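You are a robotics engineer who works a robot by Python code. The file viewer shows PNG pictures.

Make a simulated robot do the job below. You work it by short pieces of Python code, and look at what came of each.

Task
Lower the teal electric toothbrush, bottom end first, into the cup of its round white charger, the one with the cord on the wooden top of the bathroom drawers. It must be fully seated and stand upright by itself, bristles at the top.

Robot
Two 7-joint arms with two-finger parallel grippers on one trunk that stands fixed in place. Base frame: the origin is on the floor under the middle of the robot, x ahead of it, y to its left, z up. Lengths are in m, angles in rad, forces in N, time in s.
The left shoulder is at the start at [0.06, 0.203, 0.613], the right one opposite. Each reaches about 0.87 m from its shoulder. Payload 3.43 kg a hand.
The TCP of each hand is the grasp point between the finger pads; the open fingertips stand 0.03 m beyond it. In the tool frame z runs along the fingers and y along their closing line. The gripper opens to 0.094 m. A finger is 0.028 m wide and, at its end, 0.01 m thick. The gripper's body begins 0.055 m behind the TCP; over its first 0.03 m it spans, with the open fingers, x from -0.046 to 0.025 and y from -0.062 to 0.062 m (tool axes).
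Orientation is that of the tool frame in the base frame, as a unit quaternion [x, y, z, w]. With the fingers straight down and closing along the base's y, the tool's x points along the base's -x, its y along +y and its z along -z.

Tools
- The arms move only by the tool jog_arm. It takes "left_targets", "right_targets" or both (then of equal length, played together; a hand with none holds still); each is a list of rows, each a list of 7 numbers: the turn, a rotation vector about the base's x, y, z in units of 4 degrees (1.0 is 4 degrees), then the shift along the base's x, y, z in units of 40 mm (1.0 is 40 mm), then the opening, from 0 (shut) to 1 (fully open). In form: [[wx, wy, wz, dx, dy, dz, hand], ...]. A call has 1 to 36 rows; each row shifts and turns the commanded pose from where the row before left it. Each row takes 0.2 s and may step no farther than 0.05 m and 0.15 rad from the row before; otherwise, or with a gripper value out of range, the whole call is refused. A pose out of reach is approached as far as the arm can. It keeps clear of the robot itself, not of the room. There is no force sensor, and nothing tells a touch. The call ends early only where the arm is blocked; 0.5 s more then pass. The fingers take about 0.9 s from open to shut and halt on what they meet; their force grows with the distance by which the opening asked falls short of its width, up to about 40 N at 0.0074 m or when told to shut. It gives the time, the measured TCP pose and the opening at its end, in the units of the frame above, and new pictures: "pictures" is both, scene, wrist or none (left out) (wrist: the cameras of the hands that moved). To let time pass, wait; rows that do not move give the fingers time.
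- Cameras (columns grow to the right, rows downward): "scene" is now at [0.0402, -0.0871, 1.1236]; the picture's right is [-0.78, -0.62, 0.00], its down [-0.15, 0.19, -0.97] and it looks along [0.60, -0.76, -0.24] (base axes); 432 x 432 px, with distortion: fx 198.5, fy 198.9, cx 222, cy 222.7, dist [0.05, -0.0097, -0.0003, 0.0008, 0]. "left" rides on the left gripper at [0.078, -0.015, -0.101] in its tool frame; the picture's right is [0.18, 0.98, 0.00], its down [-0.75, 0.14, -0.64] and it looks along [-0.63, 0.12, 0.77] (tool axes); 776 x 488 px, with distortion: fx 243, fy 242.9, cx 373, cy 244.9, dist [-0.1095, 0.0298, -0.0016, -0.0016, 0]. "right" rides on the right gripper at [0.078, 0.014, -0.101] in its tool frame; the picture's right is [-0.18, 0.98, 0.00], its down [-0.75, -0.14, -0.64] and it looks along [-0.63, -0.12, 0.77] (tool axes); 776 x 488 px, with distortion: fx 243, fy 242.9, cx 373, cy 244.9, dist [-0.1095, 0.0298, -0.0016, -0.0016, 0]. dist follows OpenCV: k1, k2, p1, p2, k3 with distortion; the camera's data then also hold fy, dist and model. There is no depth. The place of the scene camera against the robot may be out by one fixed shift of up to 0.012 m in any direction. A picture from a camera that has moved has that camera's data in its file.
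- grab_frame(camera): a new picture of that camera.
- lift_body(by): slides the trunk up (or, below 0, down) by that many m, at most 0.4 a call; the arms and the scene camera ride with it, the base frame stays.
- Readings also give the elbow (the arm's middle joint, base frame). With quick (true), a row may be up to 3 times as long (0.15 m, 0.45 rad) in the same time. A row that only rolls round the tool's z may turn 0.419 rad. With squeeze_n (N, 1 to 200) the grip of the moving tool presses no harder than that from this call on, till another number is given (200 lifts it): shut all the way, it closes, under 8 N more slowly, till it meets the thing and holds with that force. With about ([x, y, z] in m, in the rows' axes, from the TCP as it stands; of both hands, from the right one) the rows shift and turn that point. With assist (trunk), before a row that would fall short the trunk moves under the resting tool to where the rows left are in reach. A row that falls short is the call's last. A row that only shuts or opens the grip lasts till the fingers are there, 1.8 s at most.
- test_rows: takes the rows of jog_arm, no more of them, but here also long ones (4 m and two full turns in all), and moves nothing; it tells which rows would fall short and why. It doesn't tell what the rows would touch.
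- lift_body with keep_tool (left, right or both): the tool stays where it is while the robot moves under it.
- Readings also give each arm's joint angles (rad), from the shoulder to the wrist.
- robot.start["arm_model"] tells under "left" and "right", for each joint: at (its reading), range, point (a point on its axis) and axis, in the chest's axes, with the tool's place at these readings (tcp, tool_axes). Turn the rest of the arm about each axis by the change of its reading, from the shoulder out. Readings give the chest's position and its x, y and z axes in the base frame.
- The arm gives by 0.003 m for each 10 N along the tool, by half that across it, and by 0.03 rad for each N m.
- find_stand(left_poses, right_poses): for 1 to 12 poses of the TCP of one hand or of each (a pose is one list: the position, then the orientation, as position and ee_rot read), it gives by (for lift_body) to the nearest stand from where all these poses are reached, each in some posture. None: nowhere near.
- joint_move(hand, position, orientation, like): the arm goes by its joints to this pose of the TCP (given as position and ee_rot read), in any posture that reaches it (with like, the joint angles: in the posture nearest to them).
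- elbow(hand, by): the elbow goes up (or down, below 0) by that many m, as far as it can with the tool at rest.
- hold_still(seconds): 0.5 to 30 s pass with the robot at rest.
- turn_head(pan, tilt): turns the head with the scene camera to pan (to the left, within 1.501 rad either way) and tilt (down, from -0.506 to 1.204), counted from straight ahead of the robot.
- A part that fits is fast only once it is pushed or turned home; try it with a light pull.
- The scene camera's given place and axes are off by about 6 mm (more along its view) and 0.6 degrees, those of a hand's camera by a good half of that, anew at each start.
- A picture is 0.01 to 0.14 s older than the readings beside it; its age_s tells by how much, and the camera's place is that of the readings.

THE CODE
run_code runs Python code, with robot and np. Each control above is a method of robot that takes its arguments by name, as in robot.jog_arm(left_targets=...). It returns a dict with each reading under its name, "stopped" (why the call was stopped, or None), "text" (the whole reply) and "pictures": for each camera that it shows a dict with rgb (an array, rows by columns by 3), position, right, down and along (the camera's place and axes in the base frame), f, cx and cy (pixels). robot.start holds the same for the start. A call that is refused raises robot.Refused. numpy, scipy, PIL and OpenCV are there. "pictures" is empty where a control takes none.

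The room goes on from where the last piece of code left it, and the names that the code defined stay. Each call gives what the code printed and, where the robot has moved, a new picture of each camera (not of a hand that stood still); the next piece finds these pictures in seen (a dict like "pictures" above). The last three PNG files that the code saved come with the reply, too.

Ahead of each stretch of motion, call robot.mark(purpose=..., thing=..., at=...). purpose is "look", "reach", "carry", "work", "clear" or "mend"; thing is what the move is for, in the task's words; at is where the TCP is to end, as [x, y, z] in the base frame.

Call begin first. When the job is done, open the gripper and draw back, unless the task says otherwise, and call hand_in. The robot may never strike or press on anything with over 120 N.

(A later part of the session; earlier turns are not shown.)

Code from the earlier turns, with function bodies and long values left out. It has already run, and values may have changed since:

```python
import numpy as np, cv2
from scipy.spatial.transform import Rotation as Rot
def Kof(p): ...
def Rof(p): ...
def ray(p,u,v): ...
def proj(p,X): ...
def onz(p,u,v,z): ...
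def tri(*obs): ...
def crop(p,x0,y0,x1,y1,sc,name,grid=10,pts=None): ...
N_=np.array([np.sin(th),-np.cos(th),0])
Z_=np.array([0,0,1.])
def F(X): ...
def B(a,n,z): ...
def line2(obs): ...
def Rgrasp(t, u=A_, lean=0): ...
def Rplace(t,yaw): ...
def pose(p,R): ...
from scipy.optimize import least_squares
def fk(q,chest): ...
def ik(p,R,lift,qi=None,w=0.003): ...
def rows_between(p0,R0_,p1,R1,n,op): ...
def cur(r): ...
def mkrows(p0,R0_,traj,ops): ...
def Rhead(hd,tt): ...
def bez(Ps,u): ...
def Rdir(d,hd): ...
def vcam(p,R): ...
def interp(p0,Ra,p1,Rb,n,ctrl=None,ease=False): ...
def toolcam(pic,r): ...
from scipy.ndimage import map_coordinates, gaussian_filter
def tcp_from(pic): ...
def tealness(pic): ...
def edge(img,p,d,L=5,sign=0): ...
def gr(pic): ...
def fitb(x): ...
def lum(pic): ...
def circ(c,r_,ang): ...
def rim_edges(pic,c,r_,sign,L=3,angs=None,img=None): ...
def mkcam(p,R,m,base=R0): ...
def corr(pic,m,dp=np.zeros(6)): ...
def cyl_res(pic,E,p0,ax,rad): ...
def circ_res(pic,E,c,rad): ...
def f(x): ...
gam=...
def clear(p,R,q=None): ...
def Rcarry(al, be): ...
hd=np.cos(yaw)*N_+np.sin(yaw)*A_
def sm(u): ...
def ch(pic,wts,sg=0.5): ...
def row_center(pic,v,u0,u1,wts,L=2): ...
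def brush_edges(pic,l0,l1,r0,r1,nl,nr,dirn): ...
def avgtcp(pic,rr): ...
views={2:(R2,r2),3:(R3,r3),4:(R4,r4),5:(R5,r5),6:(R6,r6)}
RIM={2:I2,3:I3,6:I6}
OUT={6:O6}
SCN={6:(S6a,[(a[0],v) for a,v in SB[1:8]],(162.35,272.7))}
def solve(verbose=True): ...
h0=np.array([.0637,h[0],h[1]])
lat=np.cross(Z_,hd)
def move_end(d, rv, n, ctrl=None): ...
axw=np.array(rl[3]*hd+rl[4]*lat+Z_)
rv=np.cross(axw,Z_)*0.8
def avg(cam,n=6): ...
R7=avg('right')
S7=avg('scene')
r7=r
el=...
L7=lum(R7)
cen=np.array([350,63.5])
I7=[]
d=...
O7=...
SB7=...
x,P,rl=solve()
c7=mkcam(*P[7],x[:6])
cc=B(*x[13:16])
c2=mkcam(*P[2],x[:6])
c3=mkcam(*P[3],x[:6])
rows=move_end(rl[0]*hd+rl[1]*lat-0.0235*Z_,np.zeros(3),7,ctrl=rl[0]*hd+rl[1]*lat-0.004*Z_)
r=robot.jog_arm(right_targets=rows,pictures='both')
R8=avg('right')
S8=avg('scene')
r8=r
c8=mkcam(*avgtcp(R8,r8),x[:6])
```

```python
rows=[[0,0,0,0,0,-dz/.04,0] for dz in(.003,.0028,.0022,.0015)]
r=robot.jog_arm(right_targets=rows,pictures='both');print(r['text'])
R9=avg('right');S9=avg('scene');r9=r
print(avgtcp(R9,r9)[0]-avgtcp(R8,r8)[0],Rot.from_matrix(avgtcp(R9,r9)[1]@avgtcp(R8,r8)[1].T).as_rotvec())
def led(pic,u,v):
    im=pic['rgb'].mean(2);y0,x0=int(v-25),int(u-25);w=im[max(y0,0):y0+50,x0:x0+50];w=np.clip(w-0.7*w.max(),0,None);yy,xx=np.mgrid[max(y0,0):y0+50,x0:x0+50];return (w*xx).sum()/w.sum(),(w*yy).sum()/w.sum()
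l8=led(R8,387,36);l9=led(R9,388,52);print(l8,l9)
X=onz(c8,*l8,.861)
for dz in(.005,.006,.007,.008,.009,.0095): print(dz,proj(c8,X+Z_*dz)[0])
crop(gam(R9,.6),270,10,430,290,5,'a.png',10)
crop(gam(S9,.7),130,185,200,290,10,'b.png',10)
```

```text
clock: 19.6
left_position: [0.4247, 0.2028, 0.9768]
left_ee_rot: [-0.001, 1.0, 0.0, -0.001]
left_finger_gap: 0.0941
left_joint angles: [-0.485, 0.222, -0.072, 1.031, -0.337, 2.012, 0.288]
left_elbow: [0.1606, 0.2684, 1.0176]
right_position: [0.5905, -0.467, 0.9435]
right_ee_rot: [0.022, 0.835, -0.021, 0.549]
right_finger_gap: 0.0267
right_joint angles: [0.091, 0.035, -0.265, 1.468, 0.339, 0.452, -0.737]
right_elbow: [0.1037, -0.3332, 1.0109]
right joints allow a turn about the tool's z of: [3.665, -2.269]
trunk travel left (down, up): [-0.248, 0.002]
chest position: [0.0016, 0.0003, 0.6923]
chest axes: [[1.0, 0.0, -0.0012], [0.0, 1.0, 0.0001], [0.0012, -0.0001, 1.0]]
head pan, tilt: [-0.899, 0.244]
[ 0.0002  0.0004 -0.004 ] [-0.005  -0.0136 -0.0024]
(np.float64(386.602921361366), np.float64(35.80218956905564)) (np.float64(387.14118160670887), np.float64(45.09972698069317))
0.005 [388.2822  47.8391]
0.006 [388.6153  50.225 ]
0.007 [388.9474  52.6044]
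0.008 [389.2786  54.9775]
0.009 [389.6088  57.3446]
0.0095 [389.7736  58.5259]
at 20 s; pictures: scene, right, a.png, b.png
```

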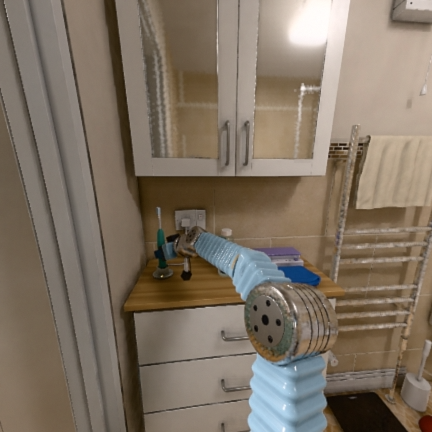

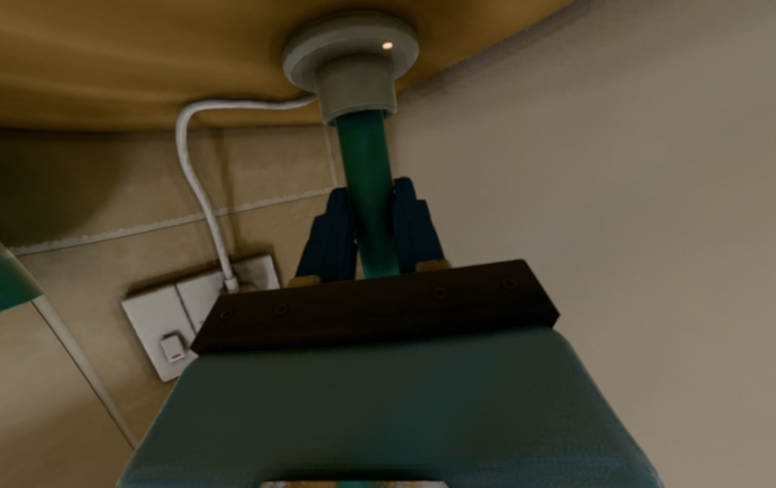

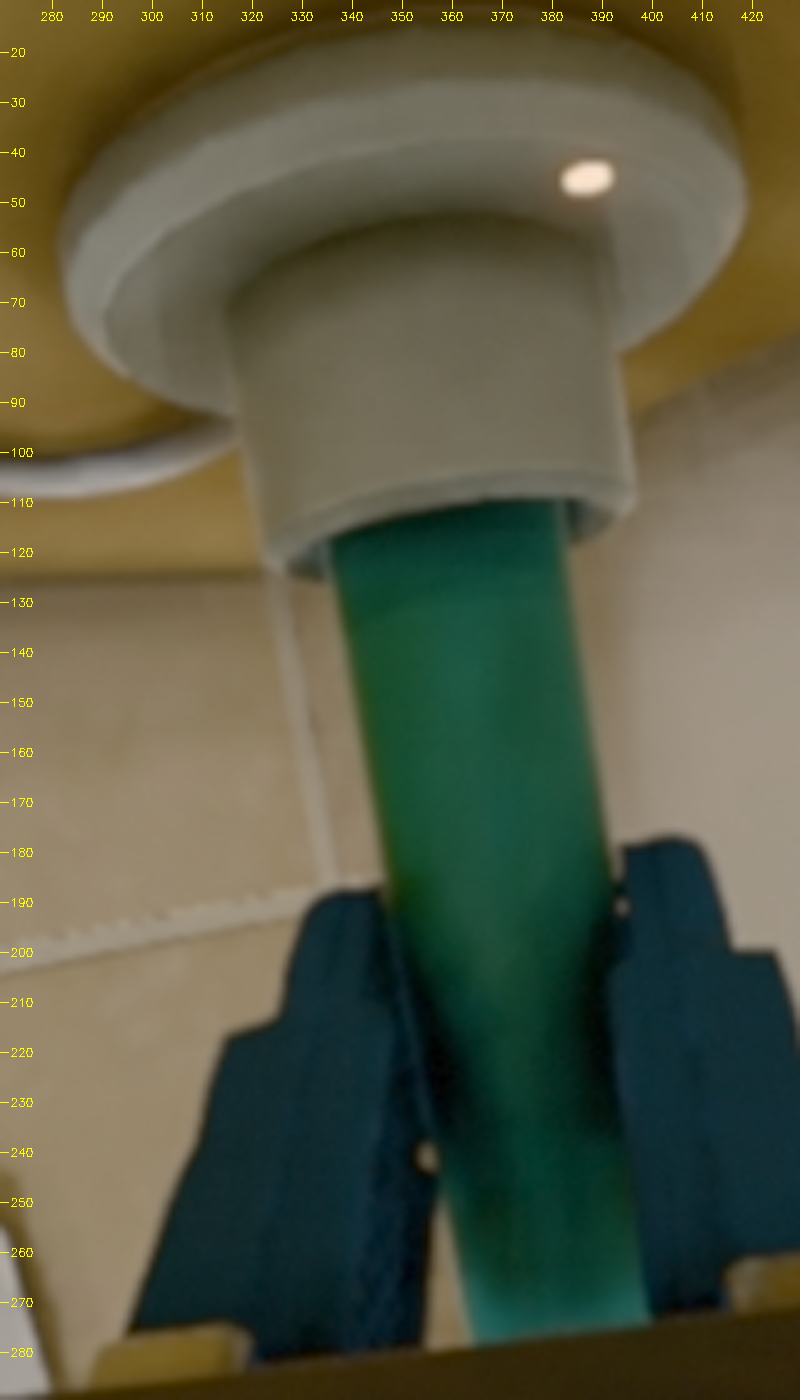

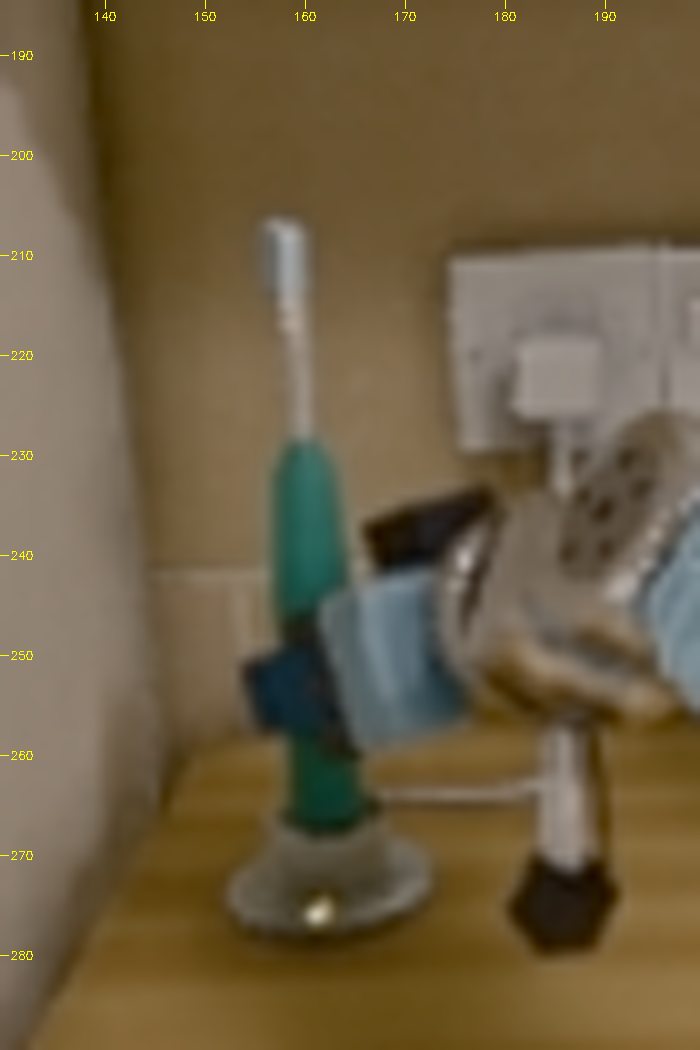

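```python
T=mkcam(np.zeros(3),np.eye(3),x[:6]);h=x[18:22];h0=np.array([.0637,h[0],h[1]]);h1=np.array([0,h[2],h[3]]);hx=(h1-h0)/np.linalg.norm(h1-h0)
e1=np.cross(hx,[0,1,0]);e1/=np.linalg.norm(e1);e2=np.cross(hx,e1)
for rr_ in(.011,.012,.013):
    print(rr_,[(k,round(float(proj(T,[h0-k*hx+rr_*(np.cos(a)*e1+np.sin(a)*e2) for a in np.linspace(0,6.28,90)])[:,1].min()),1)) for k in(0,.001,.002,.003)])
p9,Rr9=avgtcp(R9,r9);c9=mkcam(p9,Rr9,x[:6])
def top_v(z,rad): 
    Pj=proj(c9,circ(np.r_[cc[:2],z],rad,np.linspace(0,6.28,200)));return Pj[np.argmin(Pj[:,1])].round(1)
for z in(.883,.884,.885,.886): print('rim inner (seen 109)',z,top_v(z,.0158))
for z in(.858,.860,.862,.864): print('junction (seen 52)',z,top_v(z,.0208))
for z in(.848,.850,.852,.854): print('foot (seen 11)',z,top_v(z,.0345))
print('end z',(p9+Rr9@(h0-.002*hx))[2],'axis',F(Rr9@hx))
crop(gam(R9,.6),270,0,430,140,8,'a.png',10)
```

```text
0.011 [(0, 73.6), (0.001, 71.5), (0.002, 69.4), (0.003, 67.2)]
0.012 [(0, 72.7), (0.001, 70.6), (0.002, 68.4), (0.003, 66.3)]
0.013 [(0, 71.8), (0.001, 69.7), (0.002, 67.5), (0.003, 65.3)]
rim inner (seen 109) 0.883 [372.6 104.3]
rim inner (seen 109) 0.884 [372.9 106.5]
rim inner (seen 109) 0.885 [374.1 108.6]
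rim inner (seen 109) 0.886 [374.4 110.8]
junction (seen 52) 0.858 [360.   42.6]
junction (seen 52) 0.86 [362.2  47.4]
junction (seen 52) 0.862 [362.9  52.2]
junction (seen 52) 0.864 [363.6  57. ]
foot (seen 11) 0.848 [358.9  -5.4]
foot (seen 11) 0.85 [359.8   0.6]
foot (seen 11) 0.852 [360.7   6.5]
foot (seen 11) 0.854 [364.2  12.3]
end z 0.8643965606995193 axis [-0.0011 -0.0113  0.9999]
at 20 s; pictures: a.png
```

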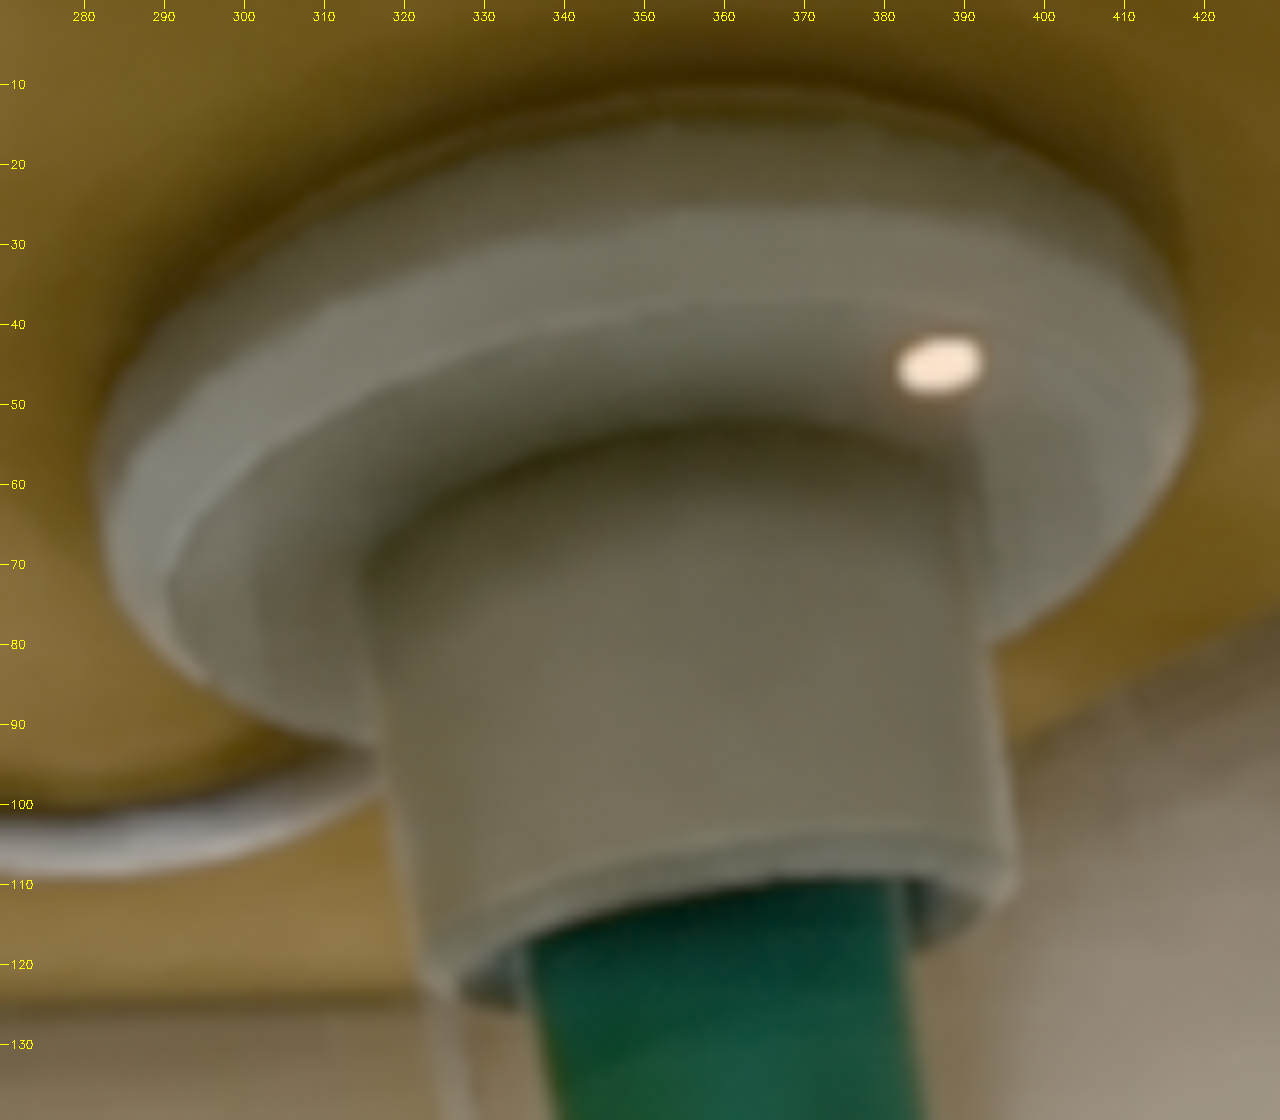

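```python
pend=p9-0.13*hd+0.03*Z_
robot.mark(purpose="clear",thing="teal electric toothbrush",at=list(map(float,pend)))
r=robot.jog_arm(right_targets=[[0,0,0,0,0,.0035/.04,0.3],[0,0,0,0,0,0,0.62]],pictures='both');print(r['text'])
R10=avg('right');S10=avg('scene');r10=r
print(avgtcp(R10,r10)[0]-p9)
crop(gam(R10,.6),270,10,470,290,5,'a.png',10)
crop(gam(S10,.7),130,185,200,290,10,'b.png',10)
```

```text
clock: 20.3
left_position: [0.4251, 0.2023, 0.9769]
left_ee_rot: [-0.001, 1.0, 0.001, -0.001]
left_finger_gap: 0.0941
left_joint angles: [-0.485, 0.222, -0.072, 1.03, -0.339, 2.014, 0.288]
left_elbow: [0.1576, 0.2698, 1.0188]
right_position: [0.5901, -0.4668, 0.9427]
right_ee_rot: [0.02, 0.84, -0.014, 0.543]
right_finger_gap: 0.0588
right_joint angles: [0.093, 0.042, -0.267, 1.454, 0.335, 0.478, -0.728]
right_elbow: [0.1082, -0.334, 1.0083]
right joints allow a turn about the tool's z of: [3.665, -2.269]
trunk travel left (down, up): [-0.248, 0.002]
chest position: [0.0021, -0.0001, 0.692]
chest axes: [[1.0, 0.0, -0.002], [0.0, 1.0, 0.0007], [0.002, -0.0007, 1.0]]
head pan, tilt: [-0.899, 0.244]
[ 0.0001 -0.0002 -0.0018]
at 20 s; pictures: scene, right, a.png, b.png
```

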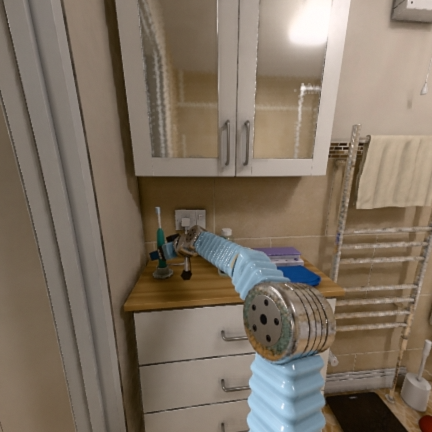

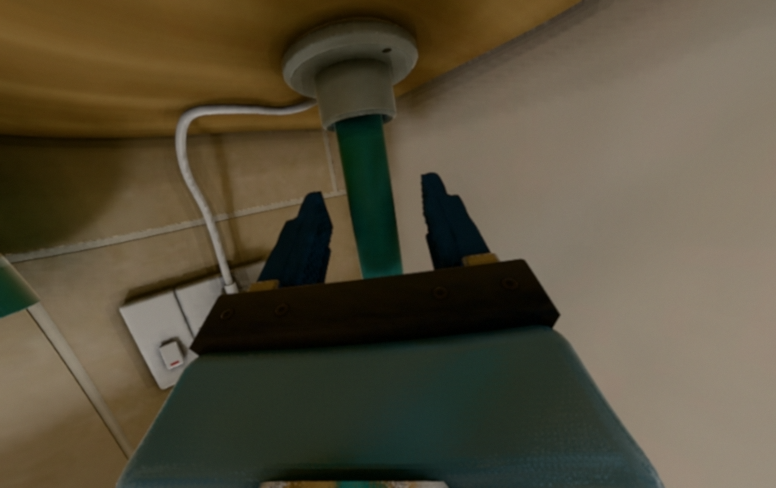

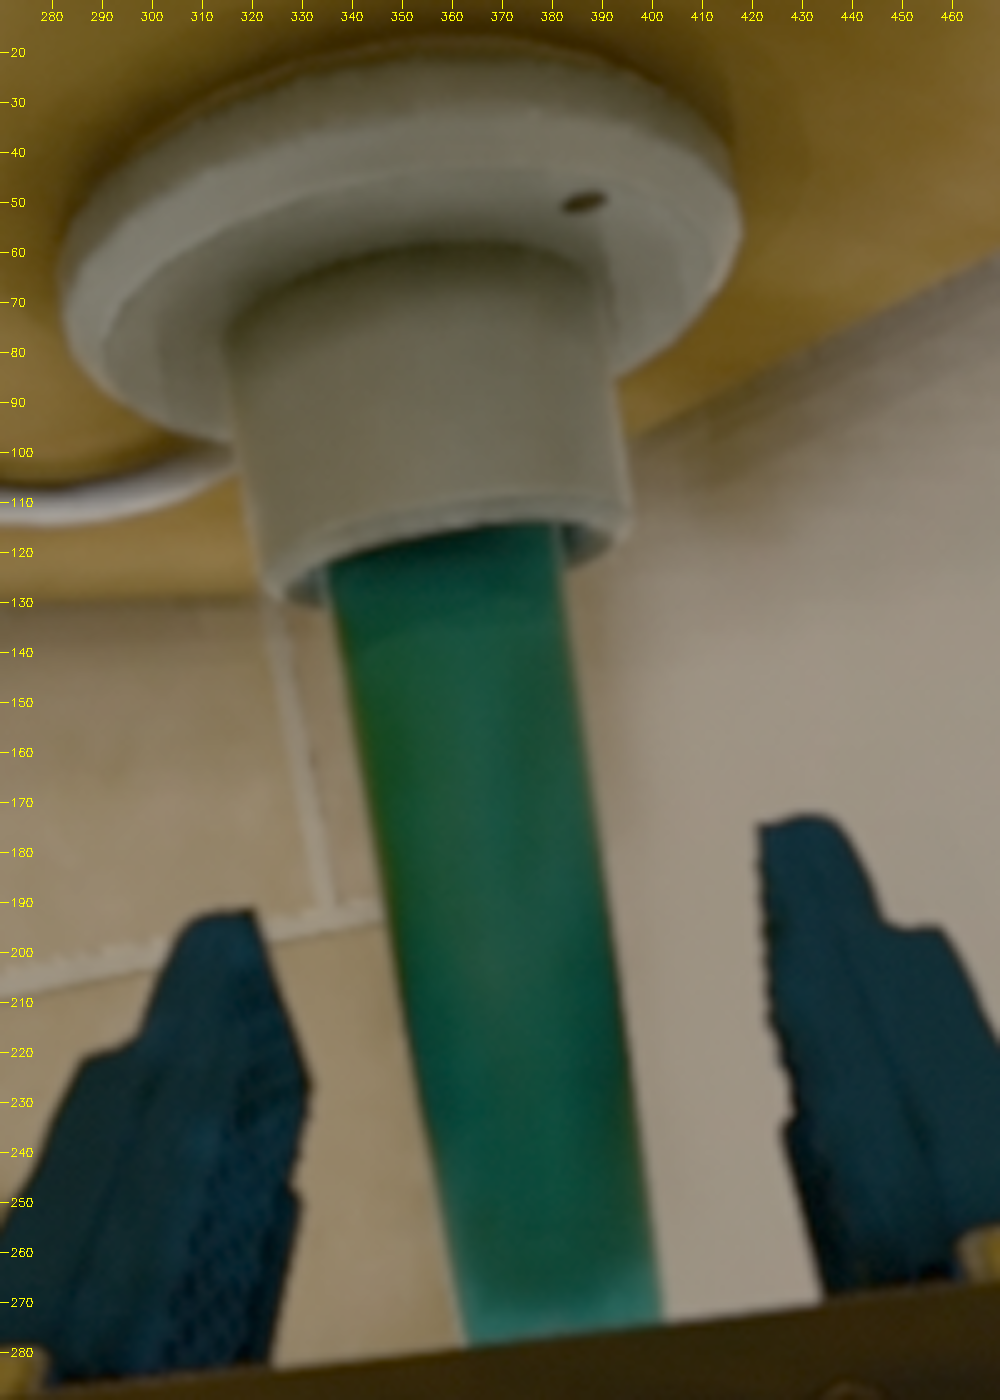

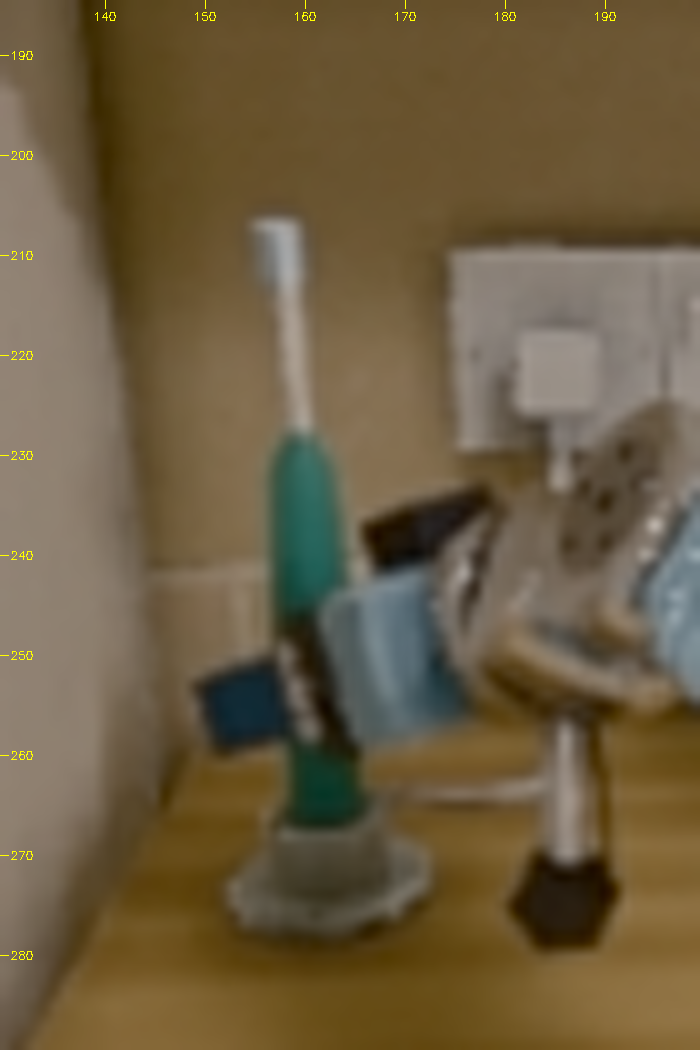

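```python
out=[]
for i in range(7):
    rr=robot.hold_still(seconds=0.5)
    pic=robot.grab_frame(camera='right')['pictures']['right']
    out.append((rr['clock'],int(pic['rgb'][44:56,380:394].max())))
    if len(out)>=2 and max(o_[1] for o_ in out)>200 and out[-1][1]<150 and i>=3: break
print(out)
```

```text
[(20.9, 73), (21.4, 72), (21.9, 66), (22.4, 75), (22.9, 76), (23.4, 71), (23.9, 73)]
at 24 s; pictures: scene
```

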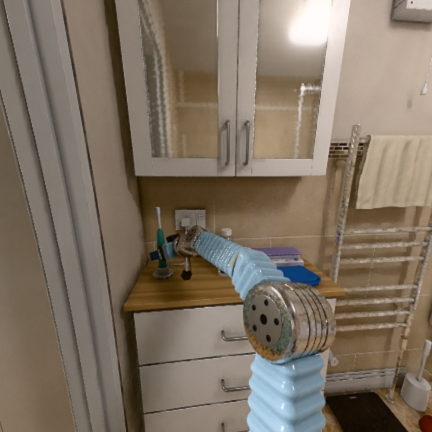

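```python
import time
S11=avg('scene');R11=avg('right')
def shift(a,b,box):
    x0,y0,x1,y1=box;A=gaussian_filter(a['rgb'].astype(float),(.7,.7,0));Bq=gaussian_filter(b['rgb'].astype(float),(.7,.7,0))
    yy,xx=np.mgrid[y0:y1,x0:x1]
    def f(p): return np.concatenate([(p[2]*map_coordinates(Bq[...,c],[yy+p[1],xx+p[0]],order=3)+p[3]-A[y0:y1,x0:x1,c]).ravel() for c in range(3)])
    return least_squares(f,[0,0,1,0]).x[:2]
for nm,S in(('S8',S8),('S10',S10),('S11',S11)):
    print(nm,'vs pressed: head',shift(S9,S,(151,201,165,218)),'shoulder',shift(S9,S,(153,222,166,234)),'socket',shift(S9,S,(170,205,206,216)),'cab',shift(S9,S,(128,165,150,182)),'charger',shift(S9,S,(149,268,159,281)))
out=[]
for dt in(.13,.21,.17,.29,.11,.37,.23,.31,.19,.27):
    time.sleep(dt);pic=robot.grab_frame(camera='right')['pictures']['right'];out.append(int(pic['rgb'][44:56,380:394].max()))
print(out)
for dt in(.7,.6,.8,1.3):
    rr=robot.hold_still(seconds=dt);pic=robot.grab_frame(camera='right')['pictures']['right'];print(rr['clock'],int(pic['rgb'][44:56,380:394].max()),float(np.abs(pic['rgb']/pic['rgb'].mean()-R10['rgb']/R10['rgb'].mean()).mean()))
crop(gam(R11,.6),270,10,470,290,5,'a.png',10)
```

```text
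S8 vs pressed: head [-0.151  -1.5244] shoulder [-0.0263 -1.3865] socket [ 0.0055 -0.1873] cab [-0.0074 -0.0719] charger [-0.0706  0.0025]
S10 vs pressed: head [-0.3852 -0.3333] shoulder [-0.3328 -0.3714] socket [-0.0025 -0.194 ] cab [ 0.0239 -0.025 ] charger [-0.1397 -0.0351]
S11 vs pressed: head [-0.3698 -0.2732] shoulder [-0.3435 -0.3128] socket [ 0.0169 -0.1764] cab [-0.0219 -0.0449] charger [-0.045  -0.0829]
[79, 70, 79, 78, 70, 73, 78, 78, 79, 75]
24.6 72 0.01144617272471728
25.2 72 0.011622667595900821
26.0 72 0.01213492071227197
27.3 77 0.01069189308896367
at 27 s; pictures: scene, a.png
```

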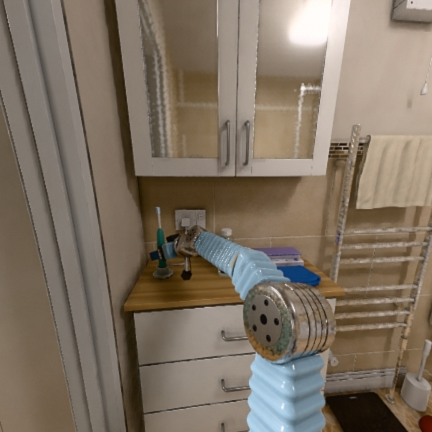

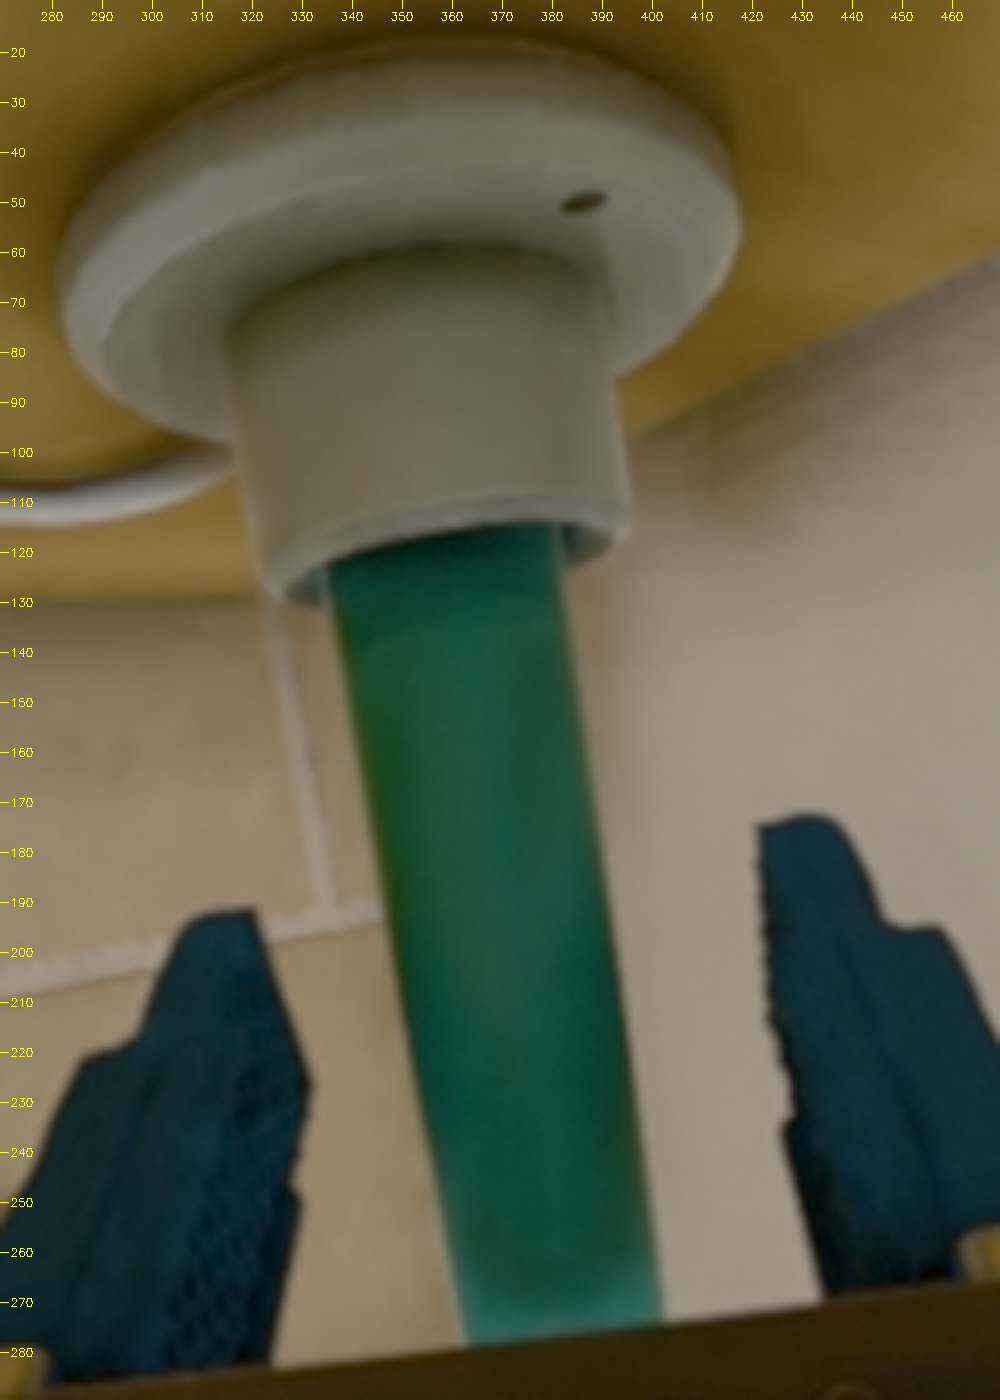

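```python
p10,Rr10=avgtcp(R10,r10)
pend=p10-0.08*hd-0.06*N_+0.025*Z_
n=7;tr=[]
for i in range(1,n+1):
    u=i/n;u=0.5*u+0.5*(3*u*u-2*u**3)
    tr.append((bez([p10,p10-0.075*hd+0.005*Z_,pend],u),Rr10))
print(np.array([clear(p,R) for p,R in tr]).round(3))
rows=mkrows(p10,Rr10,tr,[.62,.62,.7,.8,.9,1,1])
tt=robot.test_rows(right_targets=rows)['text'];print(tt)
robot.mark(purpose="clear",thing="teal electric toothbrush",at=list(map(float,pend)))
if 'every row' in tt:
    r=robot.jog_arm(right_targets=rows,pictures='both');print(r['text'])
    R12=avg('right');S12=avg('scene')
    crop(gam(R12,.6),270,0,520,290,4,'a.png',20)
    crop(gam(S12,.7),120,180,290,310,8,'b.png',10)
    print('head',shift(S11,S12,(151,201,165,218)),'socket',shift(S11,S12,(170,205,190,214)),'charger',shift(S11,S12,(149,268,159,281)))
```

```text
[[-0.001  0.064  0.065  0.074  0.   ]
 [ 0.001  0.067  0.064  0.086  0.011]
 [ 0.005  0.07   0.066  0.098  0.034]
 [ 0.009  0.077  0.074  0.107  0.057]
 [ 0.014  0.088  0.084  0.114  0.078]
 [ 0.019  0.097  0.096  0.117  0.095]
 [ 0.023  0.105  0.105  0.118  0.107]]
every row is in reach
clock: 29.2
left_position: [0.4251, 0.2025, 0.9768]
left_ee_rot: [-0.001, 1.0, 0.001, -0.001]
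left_finger_gap: 0.0941
left_joint angles: [-0.485, 0.223, -0.072, 1.028, -0.337, 2.014, 0.286]
left_elbow: [0.1578, 0.2681, 1.0164]
right_position: [0.4693, -0.4205, 0.9682]
right_ee_rot: [0.022, 0.839, -0.019, 0.544]
right_finger_gap: 0.0937
right_joint angles: [0.176, -0.339, -0.084, 1.791, 0.072, 0.494, -0.492]
right_elbow: [-0.0185, -0.3076, 1.0141]
right joints allow a turn about the tool's z of: [4.189, -3.316]
trunk travel left (down, up): [-0.248, 0.002]
chest position: [0.0017, -0.0, 0.6921]
chest axes: [[1.0, 0.0, -0.0015], [0.0, 1.0, 0.0005], [0.0015, -0.0005, 1.0]]
head pan, tilt: [-0.899, 0.244]
head [-0.1433 -0.0775] socket [0.0922 0.0814] charger [-6.0414  2.2459]
at 29 s; pictures: scene, right, a.png, b.png
```

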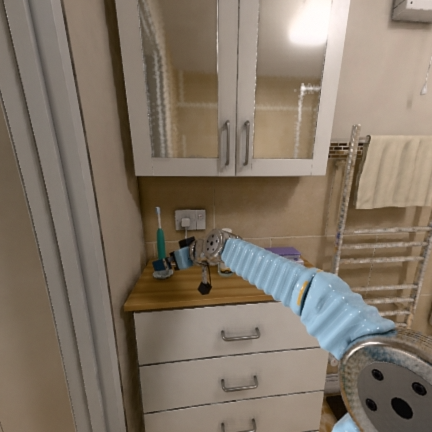

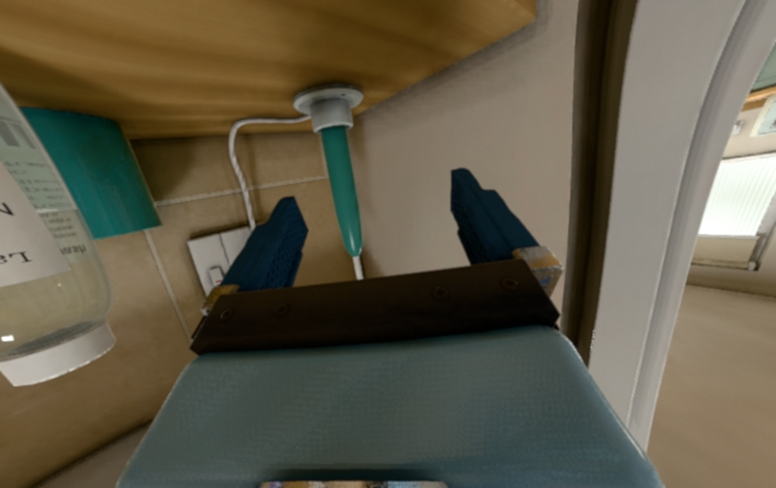

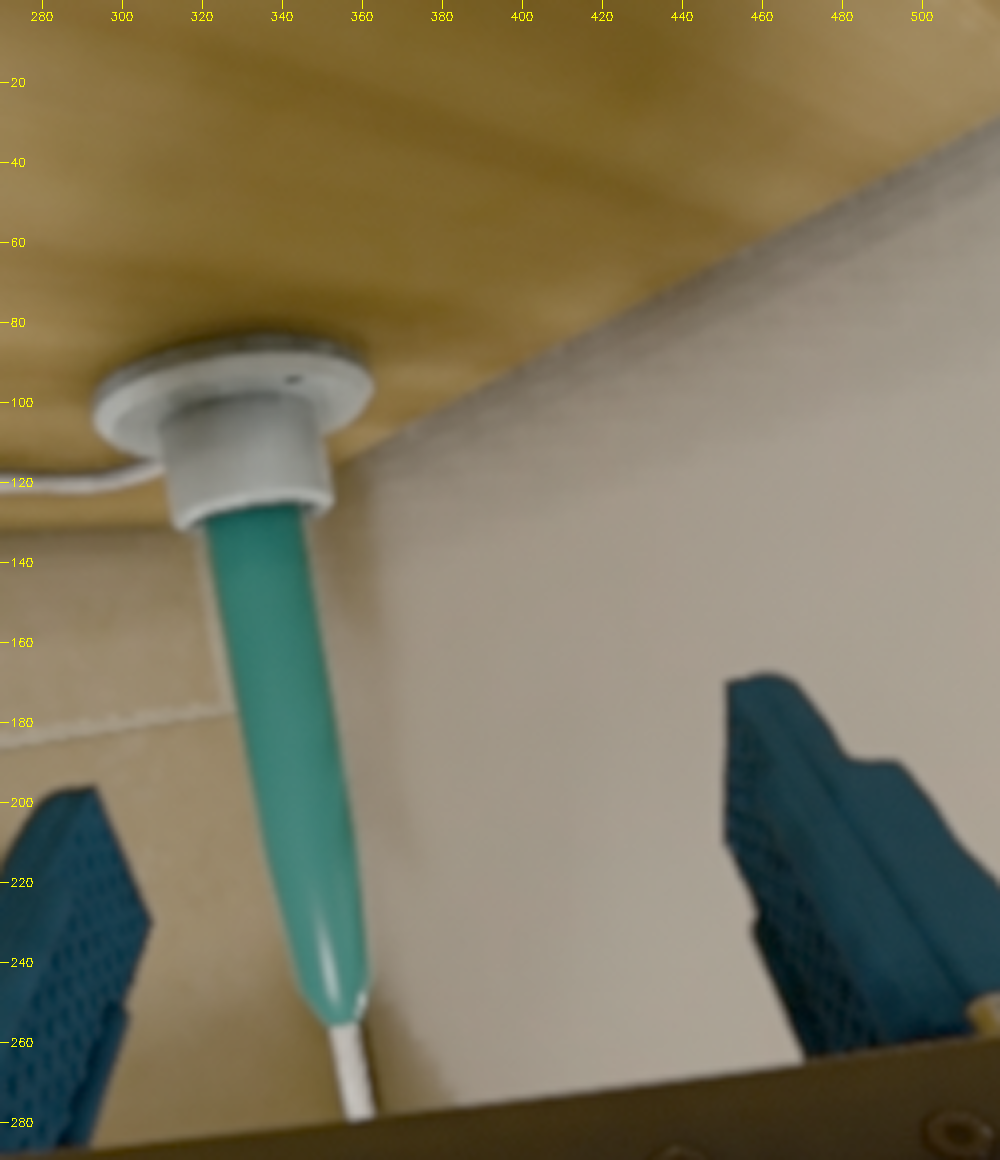

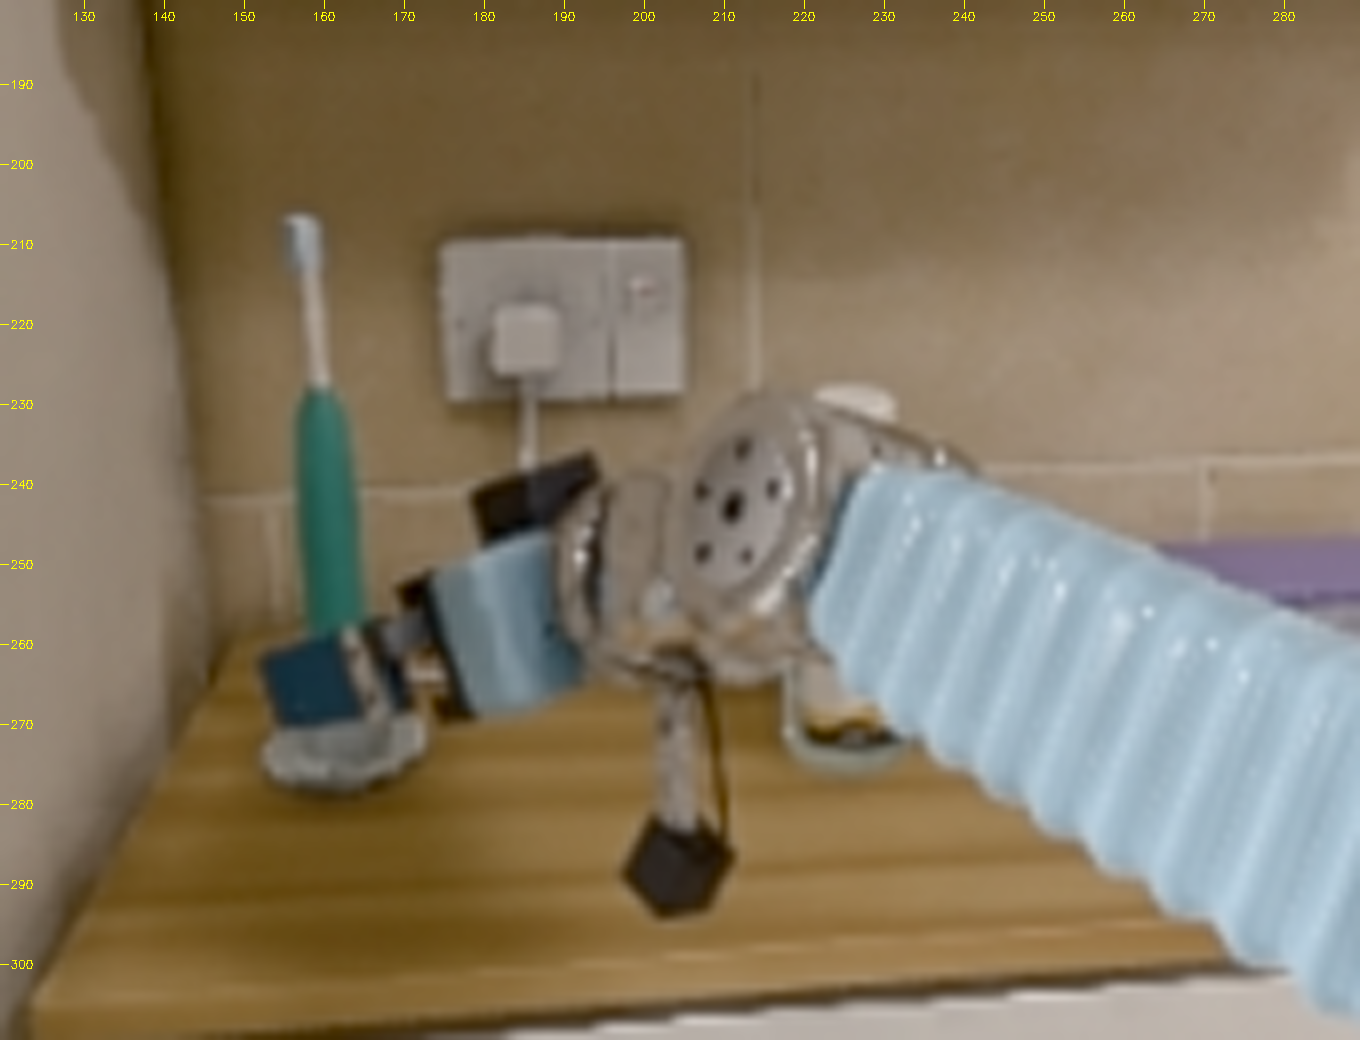

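```python
def along_line(pic,u,v,p0,ax):
    o,d=ray(pic,u,v);A=np.array([ax,-d]).T;k=np.linalg.lstsq(A,o-p0,rcond=None)[0];return k[0],np.linalg.norm(p0+k[0]*ax-o-k[1]*d)
b=x[8:13];p0=B(0.07,b[0],b[1]);p1=B(-0.03,b[2],b[3]);ax=(p1-p0)/np.linalg.norm(p1-p0)
end5=P[5][0]+P[5][1]@(h0-.0017*hx);k0=(end5-p0)@ax
kn=along_line(c2,402.5,240,p0,ax);print('handle length',kn[0]-k0,kn[1])
c12=mkcam(*avgtcp(R12,r),x[:6])
kz=along_line(c12,355.5,256,np.r_[cc[:2],0],Z_);print('neck z',kz,'=> end z',kz[0]-(kn[0]-k0))
def top_v(c,z,rad):
    Pj=proj(c,circ(np.r_[cc[:2],z],rad,np.linspace(0,6.28,200)));return Pj[np.argmin(Pj[:,1])].round(1)
for z in(.883,.885,.887): print('rim inner (seen 125)',z,top_v(c12,z,.0158))
for z in(.860,.862,.864): print('junction (seen 97.5)',z,top_v(c12,z,.0208))
pts=proj(c12,[cc+Z_*k for k in np.linspace(0,.16,9)])
crop(gam(R12,.7),280,70,390,285,6,'a.png',10,pts)
pj=proj(S12,[cc+Z_*k for k in (0.03,.12)]);print(pj,[(row_center(S12,v,u0,u1,[-1,.5,0]),v) for v,u0,u1 in[(236,156.5,163.8),(255,157.8,165.3)]])
out=[]
for dt in(.5,.7,.9,1.1):
    rr=robot.hold_still(seconds=dt);pic=robot.grab_frame(camera='right')['pictures']['right'];out.append((rr['clock'],int(pic['rgb'][93:96,342:345].min()),int(pic['rgb'][93:96,342:345].max())))
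print(out)
```

```text
handle length 0.16035675516990272 0.0015572314871311508
neck z (np.float64(1.025669536982603), np.float64(0.00017402473706684777)) => end z 0.8653127818127002
rim inner (seen 125) 0.883 [339.7 121.7]
rim inner (seen 125) 0.885 [340.1 123.8]
rim inner (seen 125) 0.887 [340.8 125.9]
junction (seen 97.5) 0.86 [334.4  95.3]
junction (seen 97.5) 0.862 [335.4  97.5]
junction (seen 97.5) 0.864 [335.8  99.7]
[[162.8627 257.4175]
 [161.041  232.8518]] [((np.float64(159.9730340330471), np.float64(6.99439755451877)), 236), ((np.float64(161.37664248204612), np.float64(7.414027376221924)), 255)]
[(29.7, 48, 77), (30.4, 54, 89), (31.3, 51, 87), (32.4, 53, 87)]
at 32 s; pictures: scene, a.png
```

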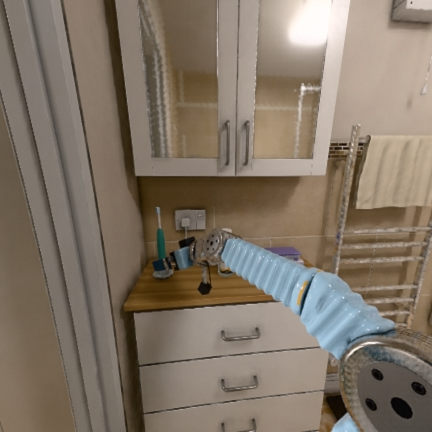

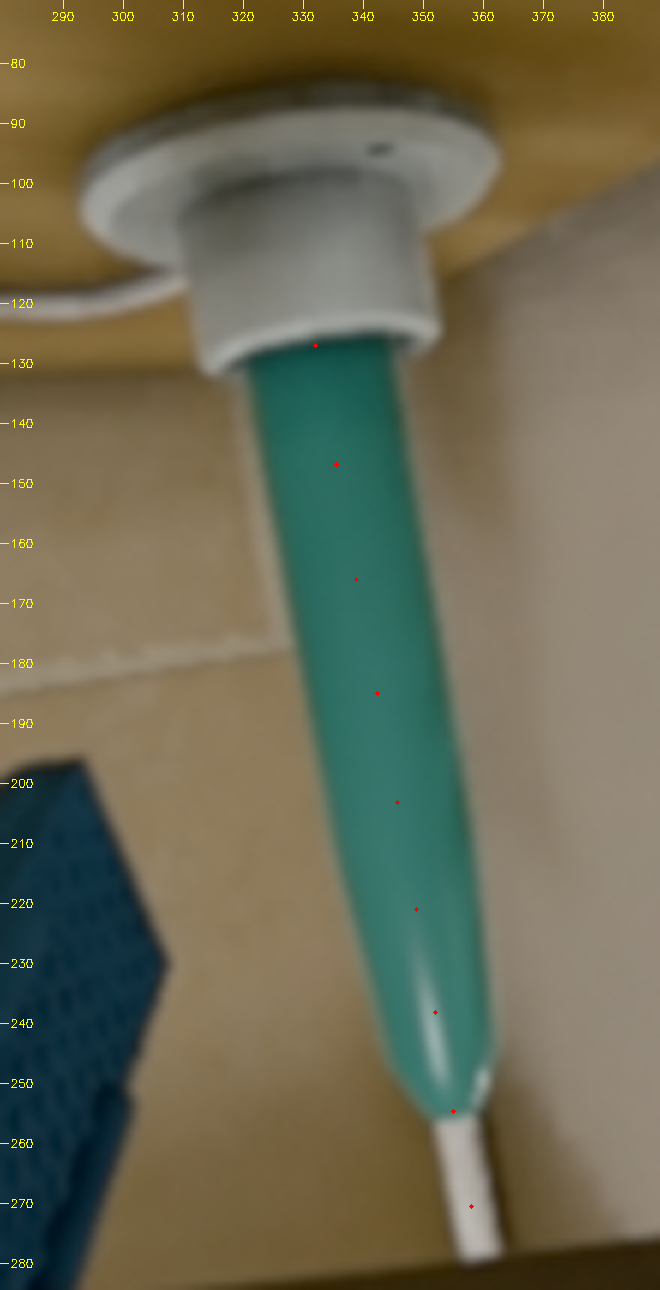

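Request:
hand_in()

```text
Handed in.
```

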